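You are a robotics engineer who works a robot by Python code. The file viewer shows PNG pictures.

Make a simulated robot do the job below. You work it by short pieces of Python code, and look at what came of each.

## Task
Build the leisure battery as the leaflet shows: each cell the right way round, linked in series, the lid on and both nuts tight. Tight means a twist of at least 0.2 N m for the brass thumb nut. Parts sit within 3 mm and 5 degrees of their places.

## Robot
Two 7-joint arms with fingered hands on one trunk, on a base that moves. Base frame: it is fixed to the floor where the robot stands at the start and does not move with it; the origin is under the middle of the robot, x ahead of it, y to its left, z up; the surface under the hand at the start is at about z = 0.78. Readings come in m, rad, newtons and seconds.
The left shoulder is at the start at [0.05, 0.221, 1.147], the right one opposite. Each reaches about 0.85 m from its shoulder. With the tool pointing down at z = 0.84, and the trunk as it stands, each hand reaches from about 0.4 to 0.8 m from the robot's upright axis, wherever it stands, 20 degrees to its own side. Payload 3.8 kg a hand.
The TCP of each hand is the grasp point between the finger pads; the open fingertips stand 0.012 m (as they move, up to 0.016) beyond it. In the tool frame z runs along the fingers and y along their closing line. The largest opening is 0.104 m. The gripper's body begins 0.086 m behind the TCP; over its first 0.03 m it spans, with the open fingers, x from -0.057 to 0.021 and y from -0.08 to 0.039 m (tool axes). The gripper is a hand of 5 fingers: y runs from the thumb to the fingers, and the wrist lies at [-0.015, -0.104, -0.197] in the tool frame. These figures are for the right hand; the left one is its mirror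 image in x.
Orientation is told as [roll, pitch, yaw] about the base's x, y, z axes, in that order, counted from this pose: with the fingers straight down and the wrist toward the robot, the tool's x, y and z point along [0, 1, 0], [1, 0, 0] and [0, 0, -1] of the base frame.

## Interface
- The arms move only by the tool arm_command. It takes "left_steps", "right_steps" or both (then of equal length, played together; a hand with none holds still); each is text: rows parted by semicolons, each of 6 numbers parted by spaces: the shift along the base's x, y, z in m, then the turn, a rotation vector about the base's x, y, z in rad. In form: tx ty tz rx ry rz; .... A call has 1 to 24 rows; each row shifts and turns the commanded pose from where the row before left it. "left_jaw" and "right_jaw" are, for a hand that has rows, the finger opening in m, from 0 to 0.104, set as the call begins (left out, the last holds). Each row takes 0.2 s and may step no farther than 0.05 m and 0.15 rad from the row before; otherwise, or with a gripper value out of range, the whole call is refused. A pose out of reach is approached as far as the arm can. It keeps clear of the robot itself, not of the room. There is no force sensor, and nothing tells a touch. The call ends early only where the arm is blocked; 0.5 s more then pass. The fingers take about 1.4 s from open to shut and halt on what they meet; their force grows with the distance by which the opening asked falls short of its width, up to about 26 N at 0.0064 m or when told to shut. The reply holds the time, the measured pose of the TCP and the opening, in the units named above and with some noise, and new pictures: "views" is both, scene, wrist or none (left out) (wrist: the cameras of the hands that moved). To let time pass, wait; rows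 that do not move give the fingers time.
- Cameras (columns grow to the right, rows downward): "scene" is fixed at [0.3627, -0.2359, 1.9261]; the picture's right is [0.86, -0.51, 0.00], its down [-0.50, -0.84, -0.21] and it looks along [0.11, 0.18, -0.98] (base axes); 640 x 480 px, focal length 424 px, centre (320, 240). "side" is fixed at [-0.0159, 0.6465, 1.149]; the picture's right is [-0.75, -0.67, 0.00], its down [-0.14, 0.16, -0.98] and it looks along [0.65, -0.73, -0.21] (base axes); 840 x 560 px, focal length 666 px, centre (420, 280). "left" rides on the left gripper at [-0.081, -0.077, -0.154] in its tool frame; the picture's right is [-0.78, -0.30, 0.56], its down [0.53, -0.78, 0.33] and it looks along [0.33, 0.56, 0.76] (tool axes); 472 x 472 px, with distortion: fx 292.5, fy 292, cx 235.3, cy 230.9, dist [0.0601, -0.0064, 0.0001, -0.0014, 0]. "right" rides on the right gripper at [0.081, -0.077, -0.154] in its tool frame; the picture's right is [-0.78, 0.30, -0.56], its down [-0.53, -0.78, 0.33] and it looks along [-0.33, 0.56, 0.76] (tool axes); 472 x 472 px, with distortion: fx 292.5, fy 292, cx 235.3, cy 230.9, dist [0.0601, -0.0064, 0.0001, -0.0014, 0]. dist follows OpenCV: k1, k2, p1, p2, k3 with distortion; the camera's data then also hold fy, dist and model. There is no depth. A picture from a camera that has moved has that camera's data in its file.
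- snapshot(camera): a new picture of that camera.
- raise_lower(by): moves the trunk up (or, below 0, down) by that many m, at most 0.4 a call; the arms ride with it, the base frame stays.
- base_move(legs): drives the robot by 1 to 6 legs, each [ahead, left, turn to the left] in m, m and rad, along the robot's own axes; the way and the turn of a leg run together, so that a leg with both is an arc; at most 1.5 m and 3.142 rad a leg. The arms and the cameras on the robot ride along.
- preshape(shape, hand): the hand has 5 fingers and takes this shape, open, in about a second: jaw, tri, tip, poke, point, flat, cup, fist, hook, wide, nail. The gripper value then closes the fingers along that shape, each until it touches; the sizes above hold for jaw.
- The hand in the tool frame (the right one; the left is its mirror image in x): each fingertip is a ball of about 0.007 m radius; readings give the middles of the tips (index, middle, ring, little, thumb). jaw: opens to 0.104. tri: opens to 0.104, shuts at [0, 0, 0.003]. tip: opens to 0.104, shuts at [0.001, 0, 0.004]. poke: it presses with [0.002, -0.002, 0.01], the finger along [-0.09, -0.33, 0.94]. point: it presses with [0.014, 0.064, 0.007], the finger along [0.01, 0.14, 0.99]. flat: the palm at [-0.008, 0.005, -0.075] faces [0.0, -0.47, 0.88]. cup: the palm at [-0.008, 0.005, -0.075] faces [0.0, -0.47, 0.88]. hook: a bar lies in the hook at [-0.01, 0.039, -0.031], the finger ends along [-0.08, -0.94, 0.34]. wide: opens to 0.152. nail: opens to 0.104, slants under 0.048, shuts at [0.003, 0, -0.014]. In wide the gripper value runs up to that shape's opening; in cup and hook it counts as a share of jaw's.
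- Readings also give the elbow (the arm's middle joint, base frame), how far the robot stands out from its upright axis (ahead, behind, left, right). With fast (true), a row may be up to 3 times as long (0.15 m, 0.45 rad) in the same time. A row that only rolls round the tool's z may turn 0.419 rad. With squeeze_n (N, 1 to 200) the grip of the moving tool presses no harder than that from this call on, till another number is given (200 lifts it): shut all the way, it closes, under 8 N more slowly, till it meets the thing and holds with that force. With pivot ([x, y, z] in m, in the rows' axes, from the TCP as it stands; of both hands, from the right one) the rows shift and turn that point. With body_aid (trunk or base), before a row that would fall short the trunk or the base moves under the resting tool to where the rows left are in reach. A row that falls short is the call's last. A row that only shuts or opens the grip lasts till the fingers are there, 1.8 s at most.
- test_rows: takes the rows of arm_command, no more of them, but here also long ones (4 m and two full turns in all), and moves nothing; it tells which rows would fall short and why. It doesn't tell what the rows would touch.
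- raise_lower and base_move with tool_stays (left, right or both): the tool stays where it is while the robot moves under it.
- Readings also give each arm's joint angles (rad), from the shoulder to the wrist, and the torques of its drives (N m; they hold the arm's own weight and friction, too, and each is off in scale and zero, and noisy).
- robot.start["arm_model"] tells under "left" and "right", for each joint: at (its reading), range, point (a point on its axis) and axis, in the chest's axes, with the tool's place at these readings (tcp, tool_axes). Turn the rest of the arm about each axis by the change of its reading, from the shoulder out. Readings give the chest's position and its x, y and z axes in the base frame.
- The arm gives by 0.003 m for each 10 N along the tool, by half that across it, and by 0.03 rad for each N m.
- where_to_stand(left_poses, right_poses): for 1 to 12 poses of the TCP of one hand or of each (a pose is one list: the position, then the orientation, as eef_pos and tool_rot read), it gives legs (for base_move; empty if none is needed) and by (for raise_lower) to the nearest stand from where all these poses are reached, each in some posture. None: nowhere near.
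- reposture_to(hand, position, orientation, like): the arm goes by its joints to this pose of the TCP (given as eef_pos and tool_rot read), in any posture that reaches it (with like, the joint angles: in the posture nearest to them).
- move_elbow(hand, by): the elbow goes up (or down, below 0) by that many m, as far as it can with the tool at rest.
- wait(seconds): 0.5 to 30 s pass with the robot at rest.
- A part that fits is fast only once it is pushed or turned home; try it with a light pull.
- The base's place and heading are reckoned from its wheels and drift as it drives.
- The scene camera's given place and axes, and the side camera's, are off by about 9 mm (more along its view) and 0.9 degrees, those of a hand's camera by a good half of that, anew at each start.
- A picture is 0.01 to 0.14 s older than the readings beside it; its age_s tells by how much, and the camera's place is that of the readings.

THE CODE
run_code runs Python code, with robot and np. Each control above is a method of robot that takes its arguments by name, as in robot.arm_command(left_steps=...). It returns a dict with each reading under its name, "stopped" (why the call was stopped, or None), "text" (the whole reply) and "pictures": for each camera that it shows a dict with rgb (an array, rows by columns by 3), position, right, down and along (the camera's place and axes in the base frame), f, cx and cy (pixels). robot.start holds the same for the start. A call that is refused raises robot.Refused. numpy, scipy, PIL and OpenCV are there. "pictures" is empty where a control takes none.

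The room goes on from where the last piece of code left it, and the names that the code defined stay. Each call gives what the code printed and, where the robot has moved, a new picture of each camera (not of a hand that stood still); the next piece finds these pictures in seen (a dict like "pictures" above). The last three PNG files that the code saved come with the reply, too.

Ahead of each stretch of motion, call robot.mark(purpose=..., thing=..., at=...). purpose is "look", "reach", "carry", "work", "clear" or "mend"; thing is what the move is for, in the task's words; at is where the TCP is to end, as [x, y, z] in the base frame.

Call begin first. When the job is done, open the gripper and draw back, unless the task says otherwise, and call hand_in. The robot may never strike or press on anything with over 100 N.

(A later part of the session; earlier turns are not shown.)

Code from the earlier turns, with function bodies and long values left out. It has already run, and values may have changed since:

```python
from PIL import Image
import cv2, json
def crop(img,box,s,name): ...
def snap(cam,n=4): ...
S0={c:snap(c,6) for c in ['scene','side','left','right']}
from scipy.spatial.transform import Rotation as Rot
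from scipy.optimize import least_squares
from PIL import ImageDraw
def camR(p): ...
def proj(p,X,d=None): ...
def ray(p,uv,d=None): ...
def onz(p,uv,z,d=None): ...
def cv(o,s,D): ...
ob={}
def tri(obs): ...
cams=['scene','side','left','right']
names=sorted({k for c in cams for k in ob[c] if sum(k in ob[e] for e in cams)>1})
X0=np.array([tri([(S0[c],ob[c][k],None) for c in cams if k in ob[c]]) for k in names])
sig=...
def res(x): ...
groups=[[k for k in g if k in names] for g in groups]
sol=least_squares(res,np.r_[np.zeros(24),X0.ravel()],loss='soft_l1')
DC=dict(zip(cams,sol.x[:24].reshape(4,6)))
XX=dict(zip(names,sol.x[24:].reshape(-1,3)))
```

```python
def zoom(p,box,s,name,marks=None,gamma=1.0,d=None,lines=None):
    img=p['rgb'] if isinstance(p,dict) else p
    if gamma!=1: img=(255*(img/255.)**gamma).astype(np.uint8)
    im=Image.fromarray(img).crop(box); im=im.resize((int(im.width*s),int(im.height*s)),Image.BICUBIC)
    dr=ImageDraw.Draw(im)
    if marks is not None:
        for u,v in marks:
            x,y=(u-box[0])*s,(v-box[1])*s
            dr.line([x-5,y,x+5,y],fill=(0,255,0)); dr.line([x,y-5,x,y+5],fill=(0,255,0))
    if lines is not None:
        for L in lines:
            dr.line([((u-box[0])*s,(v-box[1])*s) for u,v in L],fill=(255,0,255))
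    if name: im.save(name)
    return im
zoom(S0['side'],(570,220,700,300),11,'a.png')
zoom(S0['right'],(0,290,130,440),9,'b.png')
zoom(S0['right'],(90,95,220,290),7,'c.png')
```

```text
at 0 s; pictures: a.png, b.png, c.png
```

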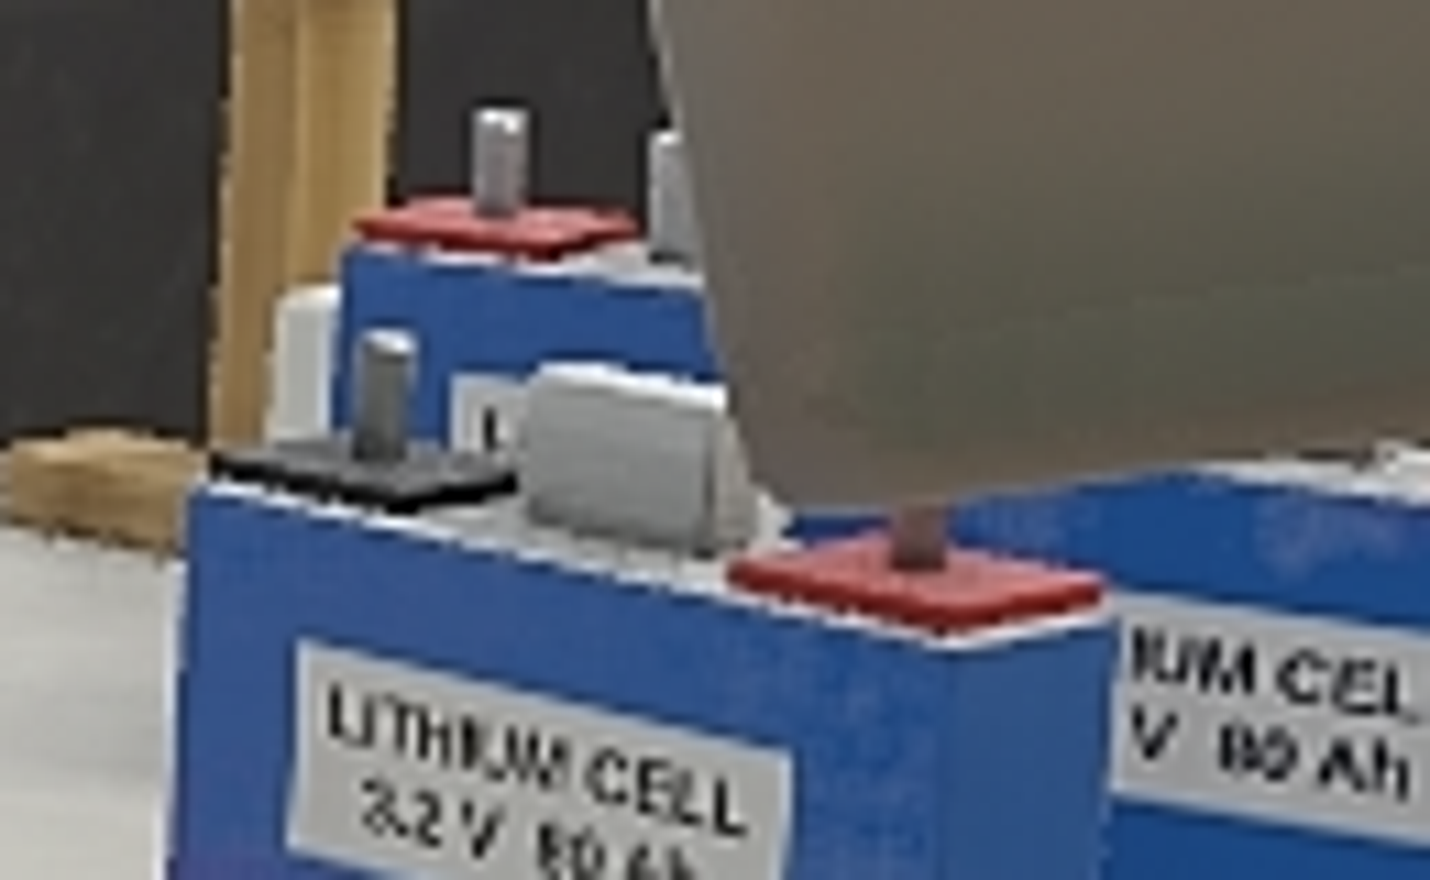

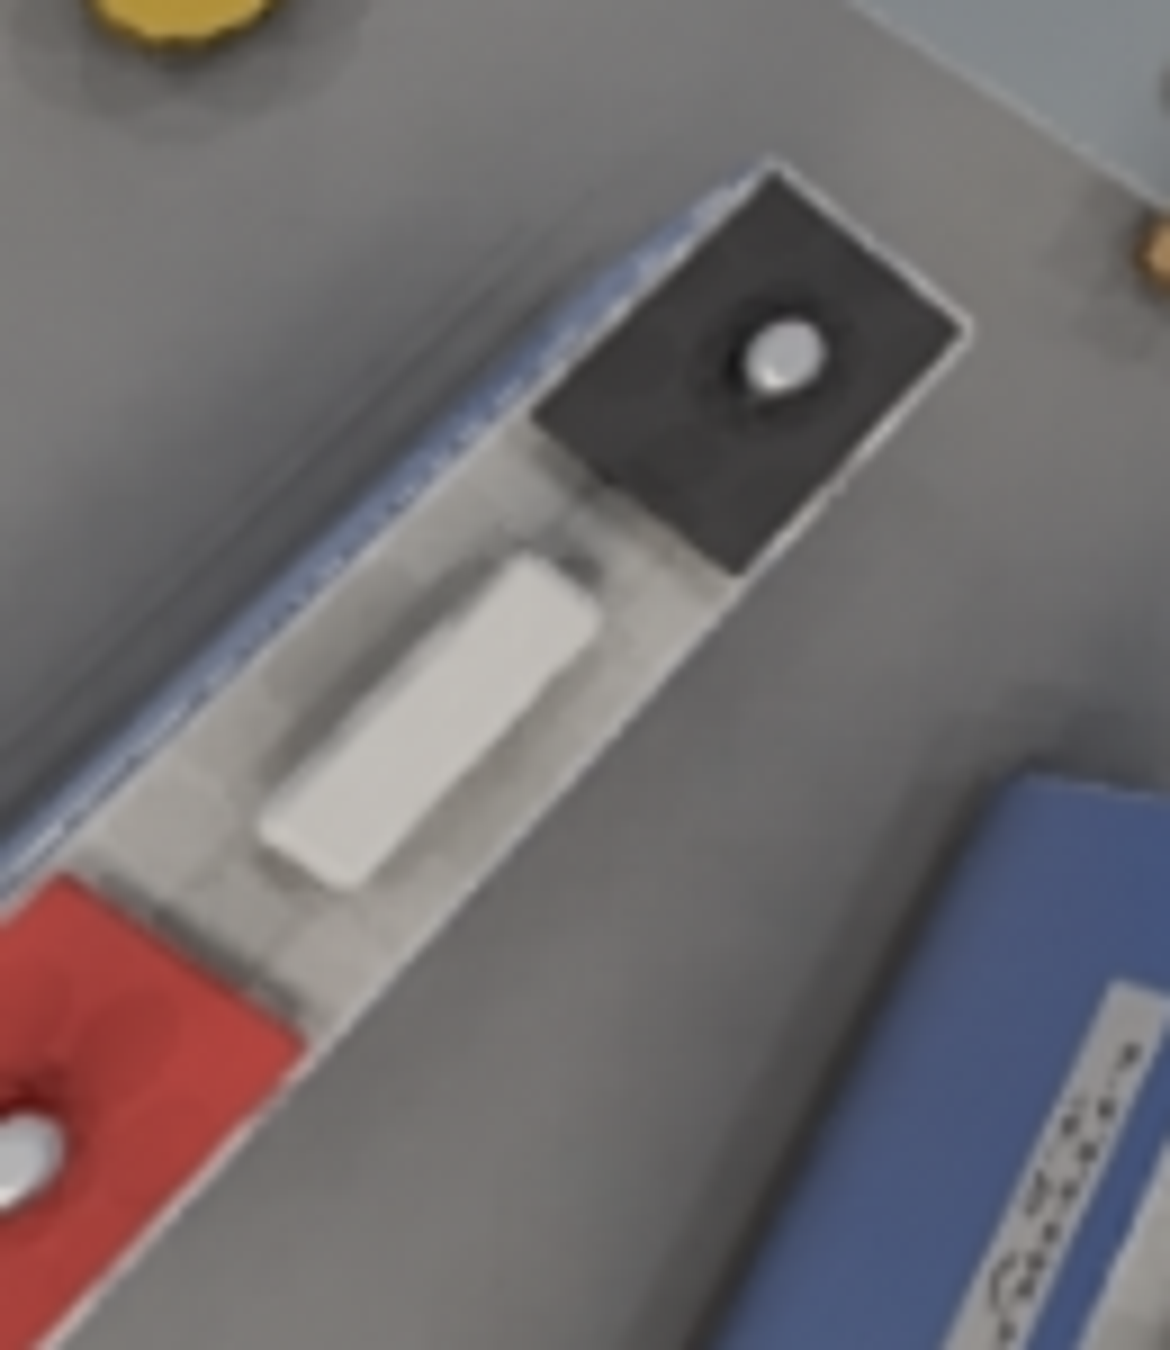

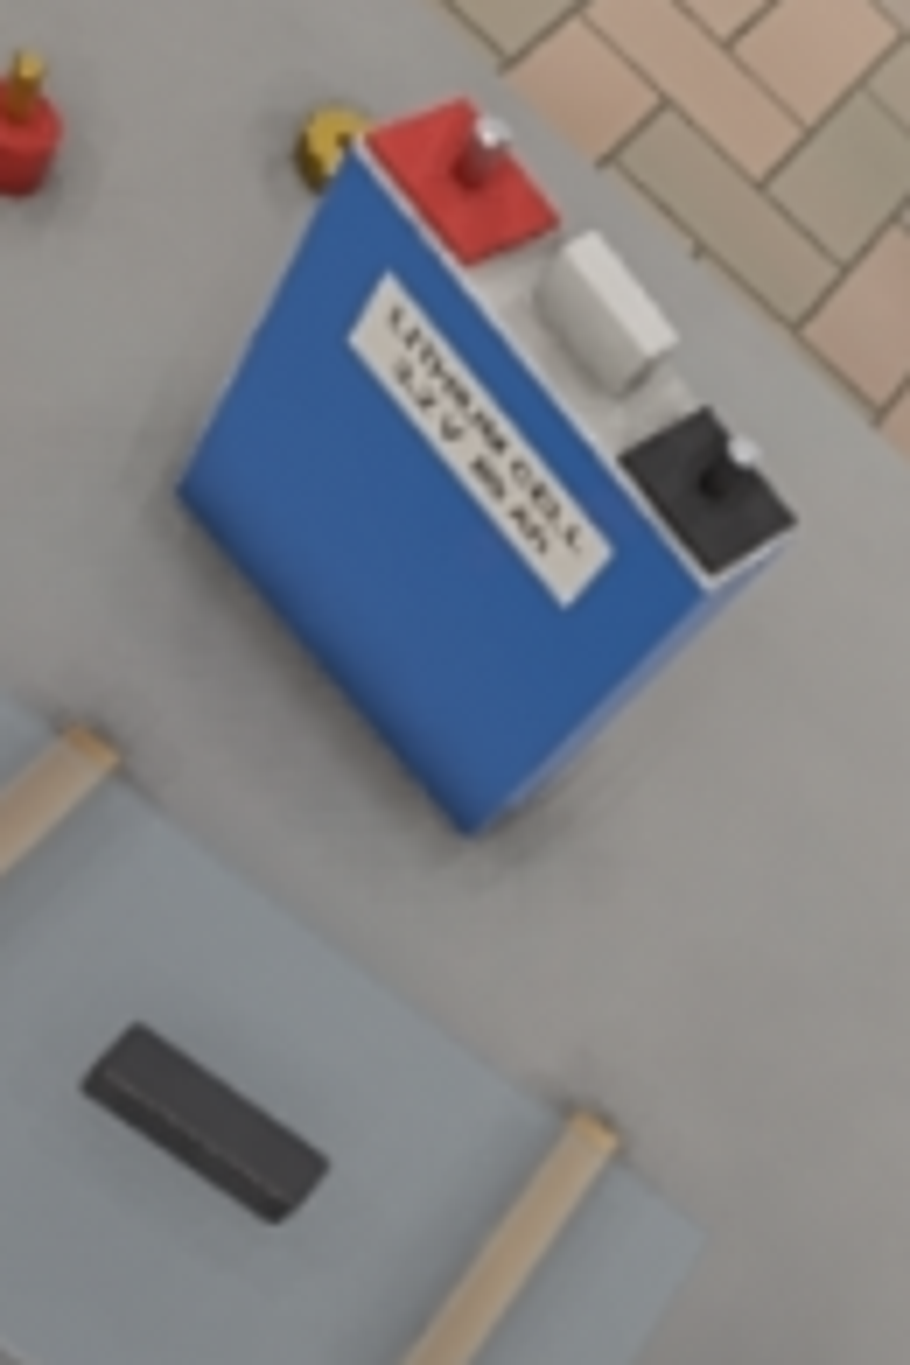

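```python
def online(p,uv,xy,d=None):
    c,v=ray(p,uv,d); t=((np.array(xy)-c[:2])@v[:2])/(v[:2]@v[:2]); return c+t*v
def f(o,s,uv): return (o[0]+uv[0]/s,o[1]+uv[1]/s)
sd=lambda uv:f((570,220),11,uv); rb=lambda uv:f((0,290),9,uv); rc=lambda uv:f((90,95),7,uv); sa=lambda uv:f((300,200),3.4,uv)
T=lambda *a: tri([(S0[c],uv,DC[c]) for c,uv in a])
print('stud base',online(S0['side'],sd((382,455)),XX['c1b'][:2],DC['side']))
h1=T(('side',sd((532,378))),('right',rb((527,550)))); print('handle corner',h1)
h2=T(('side',sd((708,408))),('right',rb((255,828)))); print('handle corner',h2)
print('handle base',online(S0['side'],sd((710,555)),h2[:2],DC['side']))
for uv in [(527,550),(603,610),(350,895),(255,828)]: print(onz(S0['right'],rb(uv),h1[2],DC['right']))
k=T(('side',sd((200,488))),('right',rb((772,153)))); print('cell corner',k)
print(onz(S0['right'],rb((977,328)),k[2],DC['right']))
for uv in [(950,645),(1115,618)]: print(onz(S0['side'],sd(uv),k[2],DC['side']))
print('bottom',online(S0['side'],sa((960,553)),k[:2],DC['side']))
a=onz(S0['right'],rc((360,135)),k[2],DC['right']); b=onz(S0['right'],rc((710,590)),k[2],DC['right']); print(a,b,np.linalg.norm(a-b))
print(online(S0['right'],rc((178,490)),a[:2],DC['right']),online(S0['right'],rc((470,837)),b[:2],DC['right']))
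print('lid handle',T(('side',sa((803,417))),('right',rc((280,1205)))))
for c in ['scene']:
    for uv in [(868,540),(900,525),(950,628),(920,640)]: print(onz(S0[c],f((230,180),5,uv),0.812,DC[c]))
    for uv in [(685,415),(906,316)]: print('lid',onz(S0[c],f((230,180),5,uv),0.794,DC[c]))
for uv in [(61,574),(290,386),(686,686),(558,899)]: print('lid',onz(S0['right'],f((0,80),3.6,uv),0.794,DC['right']))
print('postL',onz(S0['side'],sa((266,312)),XX['pRs'][2],DC['side']), onz(S0['side'],sa((272,865)),0.782,DC['side']))
print('c2r',onz(S0['scene'],ob['scene']['c2r'],0.9604,DC['scene']),'c2b',onz(S0['right'],f((0,80),3.6,(566,1174)),0.9604,DC['right']))
for uv in [(786,945),(786,878)]: print('cap',online(S0['side'],sa(uv),XX['capB'][:2],DC['side']))
zoom(S0['left'],(230,220,450,410),6,'a.png',gamma=0.5)
zoom(S0['side'],(345,320,560,480),6,'b.png',gamma=0.5)
zoom(S0['side'],(290,295,380,385),12,'c.png')
```

```text
stud base [ 0.4551 -0.3074  0.9437]
handle corner [ 0.4278 -0.2947  0.9601]
handle corner [ 0.3977 -0.2868  0.9608]
handle base [ 0.3966 -0.2873  0.9406]
[ 0.4282 -0.2945  0.9601]
[ 0.4255 -0.305   0.9601]
[ 0.3946 -0.2986  0.9601]
[ 0.3973 -0.287   0.9601]
cell corner [ 0.4784 -0.2956  0.9377]
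[ 0.4706 -0.3291  0.9377]
[ 0.3547 -0.2675  0.9377]
[ 0.3452 -0.298   0.9377]
bottom [ 0.4775 -0.296   0.7738]
[ 0.7814 -0.207   0.9377] [ 0.7321 -0.3285  0.9377] 0.1311279490792431
[ 0.7813 -0.2068  0.7699] [ 0.732  -0.3289  0.775 ]
lid handle [ 0.5905 -0.3316  0.8118]
[ 0.5959 -0.2769  0.812 ]
[ 0.6145 -0.2792  0.812 ]
[ 0.6067 -0.3372  0.812 ]
[ 0.59   -0.3341  0.812 ]
lid [ 0.5532 -0.1699  0.794 ]
lid [ 0.6847 -0.1875  0.794 ]
lid [ 0.5527 -0.1704  0.794 ]
lid [ 0.6833 -0.1883  0.794 ]
lid [ 0.6517 -0.4419  0.794 ]
lid [ 0.5199 -0.427   0.794 ]
postL [0.4897 0.1548 0.9731] [0.4872 0.158  0.782 ]
c2r [ 0.3228 -0.419   0.9604] c2b [ 0.4143 -0.4171  0.9604]
cap [0.3417 0.0669 0.7691]
cap [0.3425 0.0674 0.7929]
at 0 s; pictures: a.png, b.png, c.png
```

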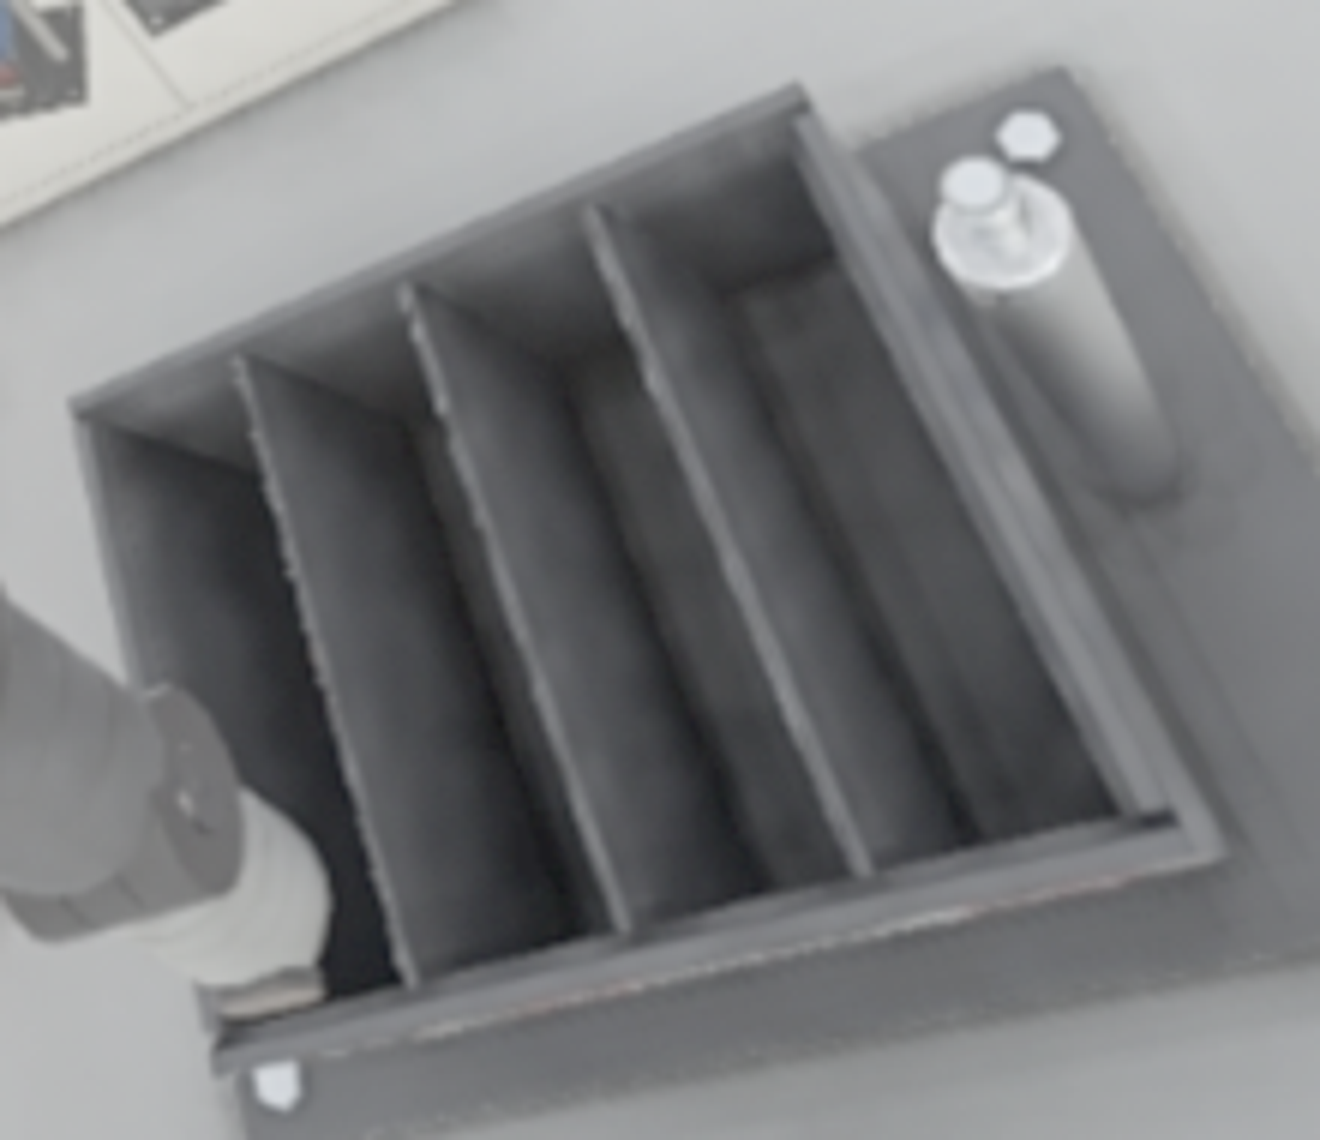

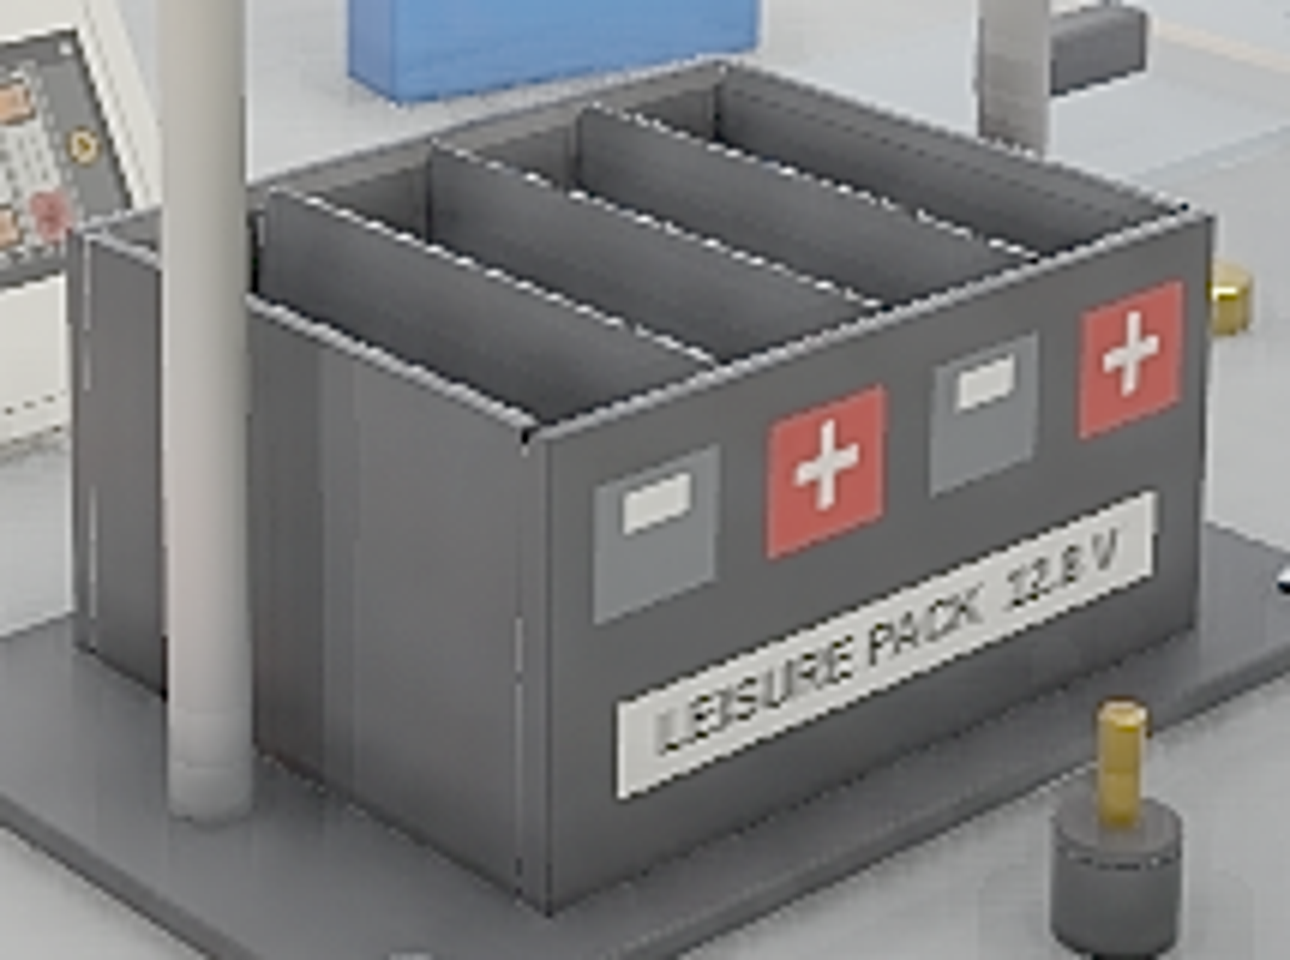

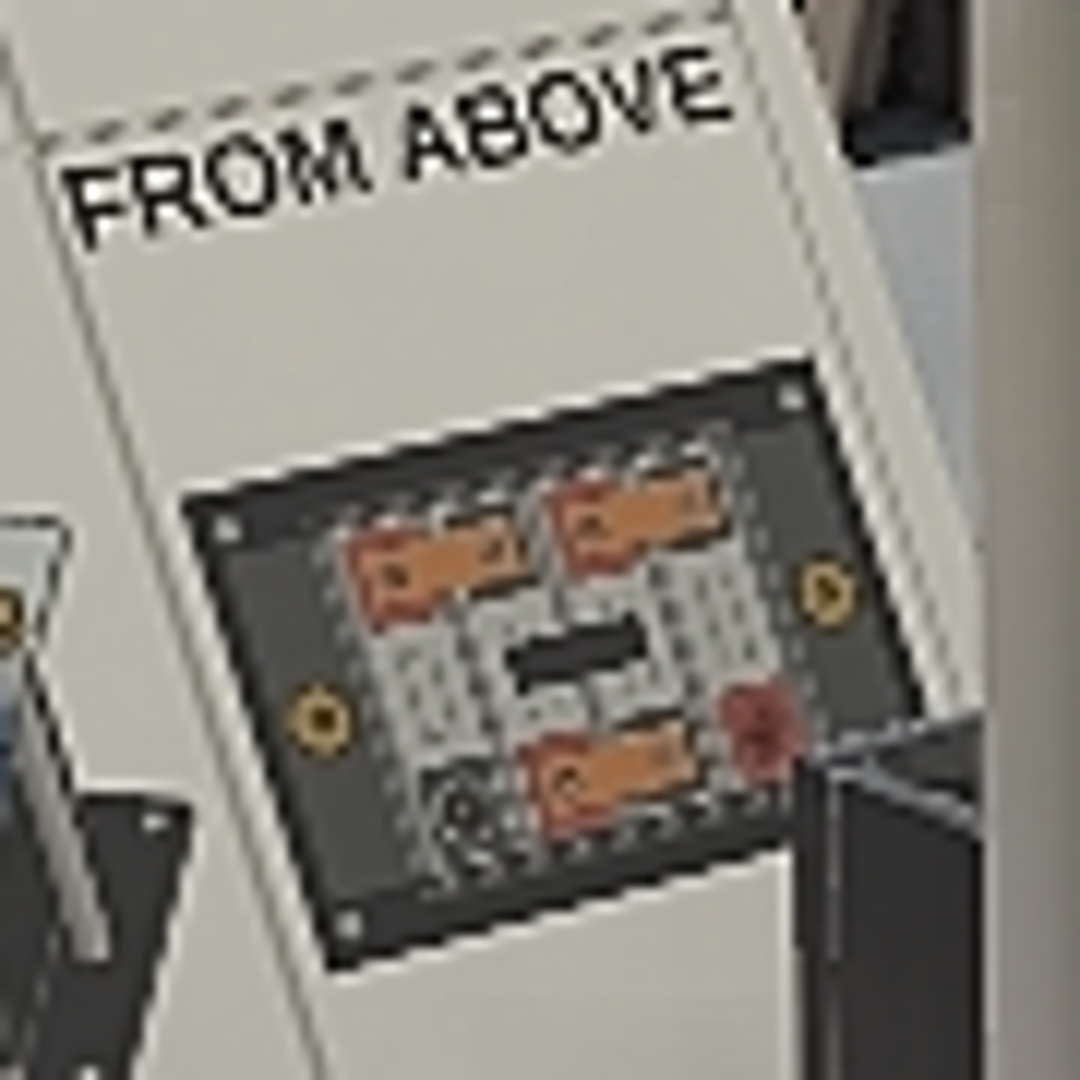

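```python
import time
R0=np.array([[0,1,0],[1,0,0],[0,0,-1.]]).T
def RT(rpy): return Rot.from_euler('xyz',rpy).as_matrix()@R0
def RY(deg): return RT([0,0,np.radians(deg)])
def rpy(R): return Rot.from_matrix(R@R0.T).as_euler('xyz')
LAST=dict(robot.start)
def meas(h,r=None):
    r=r or LAST
    return np.array(r[h+'_eef_pos'],float),RT(r[h+'_tool_rot'])
CMD={h:(meas(h)[0],RY(0)) for h in ['left','right']}
def fmt(rows): return '; '.join(' '.join('%.5f'%v for v in r) for r in rows)
def torows(start,poses):
    p,R=start; rows=[]
    for q,Q in poses:
        rows.append(np.r_[np.array(q)-p,Rot.from_matrix(Q@R.T).as_rotvec()]); p,R=np.array(q),Q
    return rows
def test(h,poses,start=None):
    r=robot.test_rows(**{h+'_steps':fmt(torows(start or CMD[h],poses))}); return r['text']
print(test('right',[((0.4117,-0.2968,1.03),RY(76.8)),((0.4117,-0.2968,0.951),RY(76.8)),((0.4117,-0.2968,1.19),RY(76.8)),((0.477,0.067,1.19),RY(82.7)),((0.477,0.067,0.96),RY(82.7)),((0.477,0.067,1.05),RY(82.7)),((0.3685,-0.418,1.05),RY(91)),((0.3685,-0.418,0.951),RY(91)),((0.3685,-0.418,1.19),RY(91)),((0.483,0.11,1.19),RY(82.7)),((0.483,0.11,0.96),RY(82.7))]))
print(test('right',[((0.494,-0.515,1.05),RY(90)),((0.494,-0.515,0.95),RY(90)),((0.494,-0.515,1.19),RY(90))]))
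print(test('right',[((0.77,-0.273,1.1),RY(-20)),((0.77,-0.273,0.95),RY(-20)),((0.77,-0.273,1.19),RY(-20)),((0.483,0.11,1.19),RY(-97)),((0.483,0.11,0.96),RY(-97))]))
print(test('right',[((0.6,-0.273,1.1),RY(80)),((0.77,-0.273,1.1),RY(159.4)),((0.77,-0.273,0.95),RY(159.4))]))
print(test('right',[((0.8,-0.185,1.1),RY(0)),((0.9185,-0.185,0.9),RY(0)),((0.9185,-0.185,0.785),RY(0))]))
print(robot.where_to_stand(right_poses=[[0.9185,-0.185,0.785,0,0,0]]))
print(robot.where_to_stand(right_poses=[[0.77,-0.273,0.95,0,0,np.radians(159.4)]]))
```

```text
right hand would fall short: row 1, 2, 3, 4, 5, 6, 7, 8, 9, 10, 11 (row 1: joint 7 at its end (1 is at the shoulder); short by 0.12 m and 0.942 rad; the last pose is in reach with the trunk moved by 0.1 m; with body_aid the robot looks for a place from which the rows are in reach)
right fingertips at the last pose, as now bent (base frame): [[0.484, 0.168, 0.958], [0.501, 0.167, 0.957], [0.518, 0.165, 0.961], [0.532, 0.161, 0.98], [0.475, 0.051, 0.959]]
right hand would fall short: row 1, 2, 3 (row 1: joint 7 at its end (1 is at the shoulder); short by 0.174 m and 1.292 rad; no clear posture reaches the last pose from here; it does with the base 0.071 m ahead and -0.071 to the left; it does with the tool turned by [-0.367, -0.367, 0.0] rad about the base axes; with body_aid the robot looks for a place from which the rows are in reach)
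right fingertips at the last pose, as now bent (base frame): [[0.488, -0.457, 1.188], [0.505, -0.456, 1.187], [0.522, -0.456, 1.191], [0.537, -0.458, 1.21], [0.494, -0.574, 1.189]]
right hand would fall short: row 1, 3, 4, 5 (row 1: the arm is stretched; short by 0.012 m and 0.017 rad; no clear posture reaches the last pose from here; it does with the base 0.071 m ahead and 0.071 to the left and the trunk moved by 0.15; with body_aid the robot looks for a place from which the rows are in reach)
right fingertips at the last pose, as now bent (base frame): [[0.481, 0.051, 0.958], [0.464, 0.053, 0.957], [0.448, 0.055, 0.961], [0.433, 0.058, 0.98], [0.49, 0.168, 0.959]]
right hand would fall short: row 1, 2, 3 (row 1: joint 7 at its end (1 is at the shoulder); short by 0.118 m and 1.047 rad; no clear posture reaches the last pose from here; it does with the base 0.3 m ahead and 0.0 to the left; with body_aid the robot looks for a place from which the rows are in reach)
right fingertips at the last pose, as now bent (base frame): [[0.713, -0.258, 0.948], [0.718, -0.242, 0.947], [0.724, -0.226, 0.951], [0.731, -0.213, 0.97], [0.825, -0.294, 0.949]]
right hand would fall short: row 1, 2, 3 (row 1: joint 7 at its end (1 is at the shoulder); short by 0.049 m and 0.0 rad; no clear posture reaches the last pose from here; it does with the base 0.2 m ahead and 0.0 to the left and the trunk moved by -0.15; with body_aid the robot looks for a place from which the rows are in reach)
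right fingertips at the last pose, as now bent (base frame): [[0.976, -0.179, 0.783], [0.977, -0.196, 0.782], [0.977, -0.213, 0.786], [0.975, -0.228, 0.805], [0.859, -0.185, 0.784]]
{'stopped': None, 'text': 'legs: [[0.15, 0.0, 0.0], [0.0, 0.0, 0.524]]\nby: -0.1', 'legs': [[0.15, 0.0, 0.0], [0.0, 0.0, 0.524]], 'by': -0.1, 'pictures': {}}
{'stopped': None, 'text': 'legs: [[0.15, -0.15, 0.0], [0.0, 0.0, 0.524]]\nby: -0.1', 'legs': [[0.15, -0.15, 0.0], [0.0, 0.0, 0.524]], 'by': -0.1, 'pictures': {}}
at 0 s; pictures: scene, side
```

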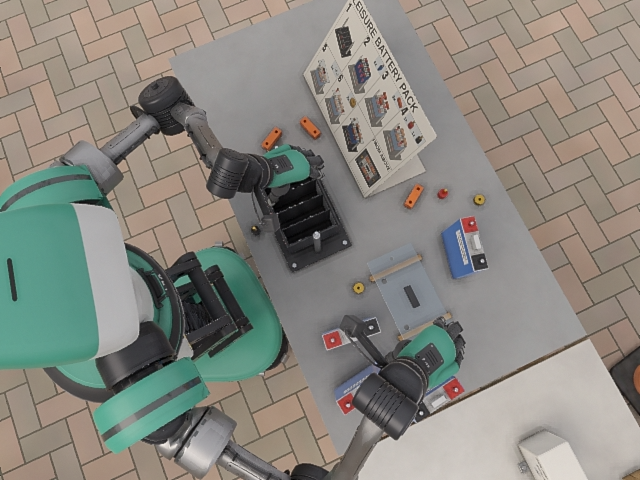

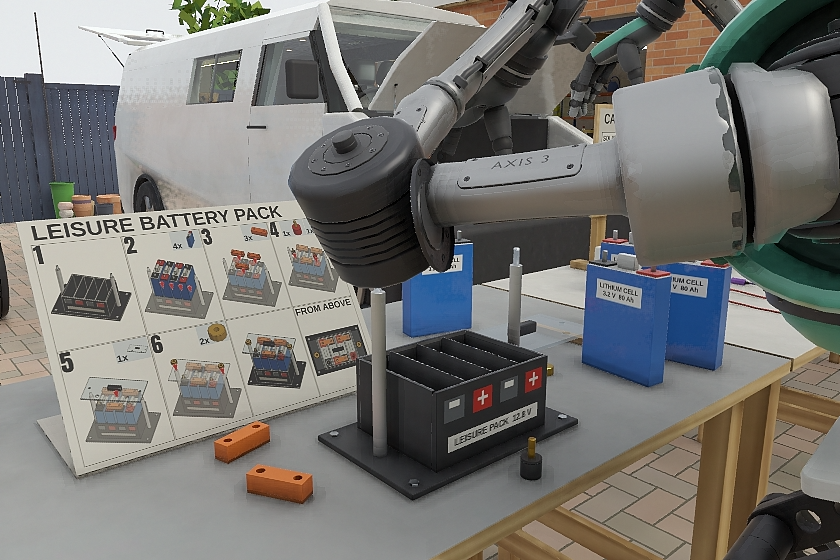

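```python
AM=robot.start['arm_model']
def rodr(a,t):
    K=np.array([[0,-a[2],a[1]],[a[2],0,-a[0]],[-a[1],a[0],0]]); return np.eye(3)+np.sin(t)*K+(1-np.cos(t))*K@K
MM={}
for h in AM:
    m=AM[h]; ax=np.array(m['axis']); ax/=np.linalg.norm(ax,axis=1)[:,None]
    Rt=np.array(m['tool_axes']).T; u,s,vt=np.linalg.svd(Rt)
    MM[h]=dict(at=np.array(m['at']),rg=np.array(m['range']),pt=np.array(m['point']),ax=ax,tcp=np.array(m['tcp']),Rt=u@vt)
def chest(r=None,dz=0,dx=0,dy=0,dyaw=0):
    r=r or LAST
    C=np.array(r['chest axes']).T; u,s,vt=np.linalg.svd(C)
    return np.array(r['chest position'])+[dx,dy,dz],Rot.from_euler('z',dyaw).as_matrix()@u@vt
def fk(h,q,ch):
    m=MM[h]; R=ch[1].copy(); t=ch[0].copy(); pts=[];axs=[]
    for i in range(7):
        pts.append(R@m['pt'][i]+t); axs.append(R@m['ax'][i])
        Q=rodr(m['ax'][i],q[i]-m['at'][i]); t=t+R@(m['pt'][i]-Q@m['pt'][i]); R=R@Q
    return R@m['tcp']+t,R@m['Rt'],np.array(pts),np.array(axs)
def ik(h,p,R,q0,ch,it=60,center=0.3):
    rg=MM[h]['rg']; q=np.array(q0,float); mid=rg.mean(1); half=(rg[:,1]-rg[:,0])/2
    for k in range(it):
        x,Q,pts,axs=fk(h,q,ch)
        e=np.r_[p-x,0.3*Rot.from_matrix(R@Q.T).as_rotvec()]
        J=np.r_[np.cross(axs,x-pts).T,0.3*axs.T]
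        Ji=J.T@np.linalg.inv(J@J.T+1e-4*np.eye(6))
        z=(q-mid)/half; g=-center*z**7*(k<it-10)
        dq=Ji@e+(np.eye(7)-Ji@J)@g
        n=np.abs(dq).max(); dq*=min(1,0.3/max(n,1e-9)); q=np.clip(q+dq,rg[:,0],rg[:,1])
    x,Q,pts,axs=fk(h,q,ch)
    err=np.linalg.norm(np.r_[p-x,0.3*Rot.from_matrix(R@Q.T).as_rotvec()])
    return q,err,np.minimum(q-rg[:,0],rg[:,1]-q).min(),pts
def allik(h,p,R,ch,n=25):
    rg=MM[h]['rg']; rs=np.random.RandomState(0); out=[]
    for i in range(n):
        q,e,m,pts=ik(h,np.array(p),R,rs.uniform(rg[:,0]*.8,rg[:,1]*.8),ch,80)
        if e<1e-3 and not any(np.abs(q-o[0]).max()<0.5 for o in out): out.append((q,m,pts[3]))
    return sorted(out,key=lambda o:-o[1])
ch=chest()
x,Q,pts,axs=fk('right',LAST['right_joint angles'],ch); print(x,pts,axs)
t=time.time()
for dz in [0,0.12,0.22]:
  print('dz',dz)
  for p,y in [((0.4836,-0.3468,1.178),0),((0.4117,-0.2968,0.951),77),((0.4117,-0.2968,1.19),77),((0.477,0.067,1.19),83),((0.477,0.067,0.96),83)]:
    print(p,y)
    for q,m,el in allik('right',p,RY(y),chest(dz=dz),12)[:3]: print('   ',q.round(2),round(m,2),el.round(2))
print(time.time()-t)
```

```text
[ 0.4838 -0.3467  1.1797] [[ 0.0509 -0.1521  1.1472]
 [ 0.0509 -0.2211  1.1472]
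 [ 0.0865 -0.3006  1.1373]
 [ 0.1889 -0.4799  1.1354]
 [ 0.261  -0.4587  1.2142]
 [ 0.3791 -0.3619  1.3768]
 [ 0.4123 -0.3619  1.3329]] [[ 0.     -1.     -0.    ]
 [-0.2707 -0.     -0.9627]
 [ 0.4056 -0.9069 -0.1141]
 [-0.6338 -0.3689  0.6799]
 [ 0.5293  0.4341  0.729 ]
 [-0.359   0.8931 -0.271 ]
 [ 0.603   0.0004 -0.7977]]
dz 0
(0.4836, -0.3468, 1.178) 0
    [-0.25  1.87  0.92  1.84  1.68 -1.39  0.51] 0.61 [ 0.11 -0.49  1.24]
    [ 2.01  1.31 -1.22  1.84  1.49 -1.61  0.51] 0.4 [ 0.15 -0.5   1.19]
    [ 2.17  1.32 -1.41  1.84 -1.62  1.57 -2.63] 0.37 [ 0.14 -0.5   1.2 ]
(0.4117, -0.2968, 0.951) 77
    [ 1.56  1.53 -1.41  1.96 -1.04  1.2   2.13] 0.55 [ 0.09 -0.51  1.15]
    [-0.25  1.69  0.33  1.96 -0.93  1.12  2.07] 0.55 [ 0.09 -0.51  1.18]
    [ 0.39  1.35 -0.13  1.96  1.93 -1.37 -0.93] 0.55 [ 0.1  -0.51  1.09]
(0.4117, -0.2968, 1.19) 77
    [-0.02  2.03  0.54  1.66 -0.53  1.49  2.17] 0.52 [ 0.1  -0.48  1.28]
    [-0.42  1.88  1.08  1.66  2.42 -1.6  -0.82] 0.41 [ 0.12 -0.49  1.24]
    [ 2.24  1.29 -1.49  1.66 -0.85  1.69  2.42] 0.32 [ 0.14 -0.49  1.2 ]
(0.477, 0.067, 1.19) 83
    [ 1.94  0.3  -1.15  1.34  1.89 -1.47 -0.29] 0.54 [ 0.33 -0.28  1.22]
    [ 2.43  0.33 -1.86  1.34 -0.59  1.13  2.59] 0.41 [ 0.27 -0.29  1.33]
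    [ 2.84  0.01 -2.56  1.34 -2.83 -1.07 -1.06] 0.01 [ 0.2  -0.21  1.4 ]
(0.477, 0.067, 0.96) 83
    [ 1.31  0.37 -1.05  1.65  1.41 -1.32 -0.33] 0.68 [ 0.32 -0.3   1.05]
    [ 2.11  0.4  -2.03  1.65 -0.88  0.68  2.61] 0.39 [ 0.31 -0.31  1.24]
dz 0.12
(0.4836, -0.3468, 1.178) 0
    [ 1.    1.42 -0.48  2.05  1.31 -1.41  0.56] 0.46 [ 0.11 -0.51  1.25]
    [-0.29  1.68  0.71  2.05  1.44 -1.22  0.59] 0.46 [ 0.09 -0.51  1.31]
    [ 1.86  1.49 -1.39  2.05 -1.76  1.31 -2.56] 0.44 [ 0.1  -0.51  1.28]
(0.4117, -0.2968, 0.951) 77
    [ 1.33  1.47 -1.51  1.89 -1.09  0.94  1.95] 0.63 [ 0.11 -0.51  1.25]
    [ 0.18  1.15 -0.13  1.89  1.7  -1.28 -1.07] 0.63 [ 0.08 -0.49  1.15]
    [-0.55  1.97  0.15  1.89 -0.58  0.69  1.63] 0.6 [ 0.15 -0.49  1.34]
(0.4117, -0.2968, 1.19) 77
    [-0.17  1.76  0.56  1.88 -0.81  1.35  2.2 ] 0.63 [ 0.1  -0.51  1.33]
    [-0.29  1.73  0.7   1.88  2.3  -1.37 -0.92] 0.56 [ 0.1  -0.51  1.32]
    [ 1.73  1.46 -1.24  1.88 -0.96  1.48  2.3 ] 0.53 [ 0.11 -0.51  1.28]
(0.477, 0.067, 1.19) 83
    [ 1.63  0.37 -1.13  1.57  1.66 -1.36 -0.27] 0.64 [ 0.33 -0.3   1.26]
    [ 2.31  0.39 -1.98  1.57 -0.69  0.86  2.58] 0.42 [ 0.29 -0.31  1.42]
(0.477, 0.067, 0.96) 83
    [ 0.95  0.29 -0.92  1.58  1.13 -1.3  -0.52] 0.69 [ 0.27 -0.28  1.08]
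    [ 1.84  0.37 -2.05  1.58 -1.1   0.54  2.61] 0.39 [ 0.33 -0.3   1.29]
dz 0.22
(0.4836, -0.3468, 1.178) 0
    [ 1.59  1.55 -1.42  2.12 -1.94  1.06 -2.48] 0.4 [ 0.09 -0.51  1.37]
    [ 0.6   1.52 -0.41  2.12 -1.96  1.09 -2.5 ] 0.4 [ 0.09 -0.51  1.36]
    [ 0.3   1.33 -0.03  2.12  1.09 -1.26  0.56] 0.4 [ 0.09 -0.5   1.3 ]
(0.4117, -0.2968, 0.951) 77
    [ 1.12  1.33 -1.53  1.71 -1.07  0.78  1.77] 0.8 [ 0.13 -0.5   1.31]
    [ 0.13  0.9  -0.16  1.71  1.49 -1.28 -1.24] 0.73 [ 0.08 -0.45  1.18]
    [-0.97  2.21  0.19  1.71  0.04  0.52  1.04] 0.18 [ 0.22 -0.45  1.42]
(0.4117, -0.2968, 1.19) 77
    [ 1.59  1.53 -1.38  1.96 -1.03  1.24  2.15] 0.56 [ 0.09 -0.51  1.37]
    [-0.24  1.68  0.39  1.96 -0.93  1.17  2.1 ] 0.56 [ 0.09 -0.51  1.4 ]
    [ 0.47  1.37 -0.17  1.96  1.97 -1.39 -0.91] 0.56 [ 0.1  -0.51  1.32]
(0.477, 0.067, 1.19) 83
    [ 1.34  0.37 -1.06  1.64  1.43 -1.33 -0.32] 0.68 [ 0.32 -0.3   1.28]
    [ 2.14  0.4  -2.03  1.64 -0.86  0.69  2.6 ] 0.4 [ 0.31 -0.31  1.47]
(0.477, 0.067, 0.96) 83
    [ 0.74  0.19 -0.83  1.41  0.97 -1.21 -0.73] 0.59 [ 0.23 -0.25  1.14]
    [ 1.59  0.31 -2.04  1.41 -1.2   0.47  2.52] 0.49 [ 0.33 -0.28  1.32]
5.425168037414551
at 0 s; pictures: none, as the robot has not moved
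```

```python
sc=lambda uv,z: onz(S0['scene'],uv,z,DC['scene']).round(3)
print('table',[sc(uv,0.773) for uv in [(170,58),(233,205),(335,448),(588,337),(400,0)]])
print('leaflet foot',sc((303,74),0.773),sc((365,197),0.773),sc((426,171),0.773))
print('leaflet top R',T(('scene',(437,137)),('left',(210,47))), T(('scene',(365,197)),('left',(316,214))))
for z in [0.15,0.25,0.35]: print('base',z,[sc(uv,z) for uv in [(235,250),(262,287),(281,320),(278,360),(250,378),(290,350)]])
for z in [0.4,0.5,0.6,0.7]: print('frame',z,[sc(uv,z) for uv in [(218,268),(252,326),(188,254),(225,315)]])
for dz in [0,0.1,0.2]:
  print('dz',dz)
  for p,y in [((0.77,-0.273,0.951),-20.6),((0.77,-0.273,1.07),-20.6),((0.471,0.022,1.07),-97.3),((0.471,0.022,0.96),-97.3)]:
    print(p,y)
    for q,m,el in allik('right',p,RY(y),chest(dz=dz),14)[:3]: print('   ',q.round(2),round(m,2),el.round(2))
zoom(S0['side'],(500,280,840,560),4,'a.png',gamma=0.7)
zoom(S0['scene'],(60,200,340,440),5,'b.png',gamma=0.6)
```

```text
table [array([0.389, 0.672, 0.773]), array([0.325, 0.169, 0.773]), array([ 0.231, -0.523,  0.773]), array([ 0.947, -0.642,  0.773]), array([1.092, 0.47 , 0.773])]
leaflet foot [0.704 0.413 0.773] [ 0.654 -0.008  0.773] [ 0.844 -0.035  0.773]
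leaflet top R [ 0.8003 -0.0294  1.0399] [ 0.6533 -0.009   0.7743]
base 0.15 [array([0.21 , 0.212, 0.15 ]), array([0.229, 0.016, 0.15 ]), array([ 0.228, -0.143,  0.15 ]), array([ 0.136, -0.273,  0.15 ]), array([ 0.004, -0.274,  0.15 ]), array([ 0.198, -0.265,  0.15 ])]
base 0.25 [array([0.219, 0.187, 0.25 ]), array([0.237, 0.001, 0.25 ]), array([ 0.236, -0.148,  0.25 ]), array([ 0.149, -0.272,  0.25 ]), array([ 0.025, -0.273,  0.25 ]), array([ 0.207, -0.264,  0.25 ])]
base 0.35 [array([0.228, 0.161, 0.35 ]), array([ 0.245, -0.013,  0.35 ]), array([ 0.244, -0.154,  0.35 ]), array([ 0.162, -0.27 ,  0.35 ]), array([ 0.045, -0.271,  0.35 ]), array([ 0.217, -0.262,  0.35 ])]
frame 0.4 [array([0.147, 0.123, 0.4  ]), array([ 0.15, -0.12,  0.4 ]), array([0.079, 0.226, 0.4  ]), array([ 0.087, -0.037,  0.4  ])]
frame 0.5 [array([0.162, 0.1  , 0.5  ]), array([ 0.164, -0.128,  0.5  ]), array([0.098, 0.196, 0.5  ]), array([ 0.105, -0.05 ,  0.5  ])]
frame 0.6 [array([0.176, 0.076, 0.6  ]), array([ 0.178, -0.136,  0.6  ]), array([0.117, 0.165, 0.6  ]), array([ 0.124, -0.063,  0.6  ])]
frame 0.7 [array([0.191, 0.052, 0.7  ]), array([ 0.193, -0.144,  0.7  ]), array([0.136, 0.135, 0.7  ]), array([ 0.142, -0.077,  0.7  ])]
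dz 0
(0.77, -0.273, 0.951) -20.6
    [ 1.75  0.29 -1.7   0.47 -1.82  1.   -2.5 ] 0.43 [ 0.34 -0.28  1.15]
    [ 1.48  0.13 -0.32  0.47  0.1  -1.18  0.41] 0.43 [ 0.34 -0.25  1.11]
    [ 1.55  0.23 -0.83  0.47  0.56 -1.15  0.53] 0.43 [ 0.34 -0.27  1.12]
(0.77, -0.273, 1.07) -20.6
(0.471, 0.022, 1.07) -97.3
    [ 2.38 -0.2  -2.14  1.11  2.21 -1.96  2.68] 0.05 [ 0.28 -0.14  1.31]
    [ 2.38 -0.19 -2.12  1.11 -0.94  1.96 -0.45] 0.05 [ 0.28 -0.14  1.31]
(0.471, 0.022, 0.96) -97.3
    [ 2.17 -0.18 -2.14  1.2   2.07 -1.82  2.83] 0.18 [ 0.31 -0.14  1.26]
    [ 2.13 -0.16 -2.09  1.2  -1.12  1.85 -0.3 ] 0.16 [ 0.32 -0.15  1.25]
dz 0.1
(0.77, -0.273, 0.951) -20.6
(0.77, -0.273, 1.07) -20.6
    [ 1.78  0.29 -1.7   0.46 -1.81  1.03 -2.51] 0.43 [ 0.34 -0.28  1.26]
    [ 1.51  0.13 -0.34  0.46  0.12 -1.21  0.41] 0.43 [ 0.34 -0.25  1.22]
    [ 1.53 -0.07  0.52  0.46 -0.67 -1.16  0.21] 0.33 [ 0.34 -0.21  1.22]
(0.471, 0.022, 1.07) -97.3
    [ 2.19 -0.18 -2.14  1.2   2.09 -1.83  2.82] 0.18 [ 0.31 -0.14  1.36]
    [ 2.16 -0.16 -2.1   1.2  -1.1   1.86 -0.31] 0.15 [ 0.31 -0.15  1.36]
(0.471, 0.022, 0.96) -97.3
    [ 1.86 -0.16 -2.06  1.15 -1.35  1.8  -0.23] 0.21 [ 0.33 -0.15  1.27]
dz 0.2
(0.77, -0.273, 0.951) -20.6
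(0.77, -0.273, 1.07) -20.6
    [ 1.6   0.2  -1.69  0.29 -1.82  0.86 -2.54] 0.26 [ 0.34 -0.25  1.31]
    [ 1.43  0.08 -0.21  0.29 -0.03 -0.97  0.42] 0.26 [ 0.34 -0.24  1.29]
    [ 1.51  0.18 -1.1   0.29  0.78 -0.93  0.55] 0.26 [ 0.34 -0.25  1.3 ]
(0.471, 0.022, 1.07) -97.3
    [ 1.89 -0.16 -2.07  1.17 -1.33  1.8  -0.23] 0.2 [ 0.33 -0.15  1.38]
(0.471, 0.022, 0.96) -97.3
    [ 1.54 -0.19 -2.    0.96 -1.65  1.78 -0.25] 0.21 [ 0.33 -0.14  1.29]
    [ 1.5  -0.17 -1.92  0.96  1.41 -1.82  2.89] 0.12 [ 0.32 -0.14  1.28]
at 0 s; pictures: a.png, b.png
```

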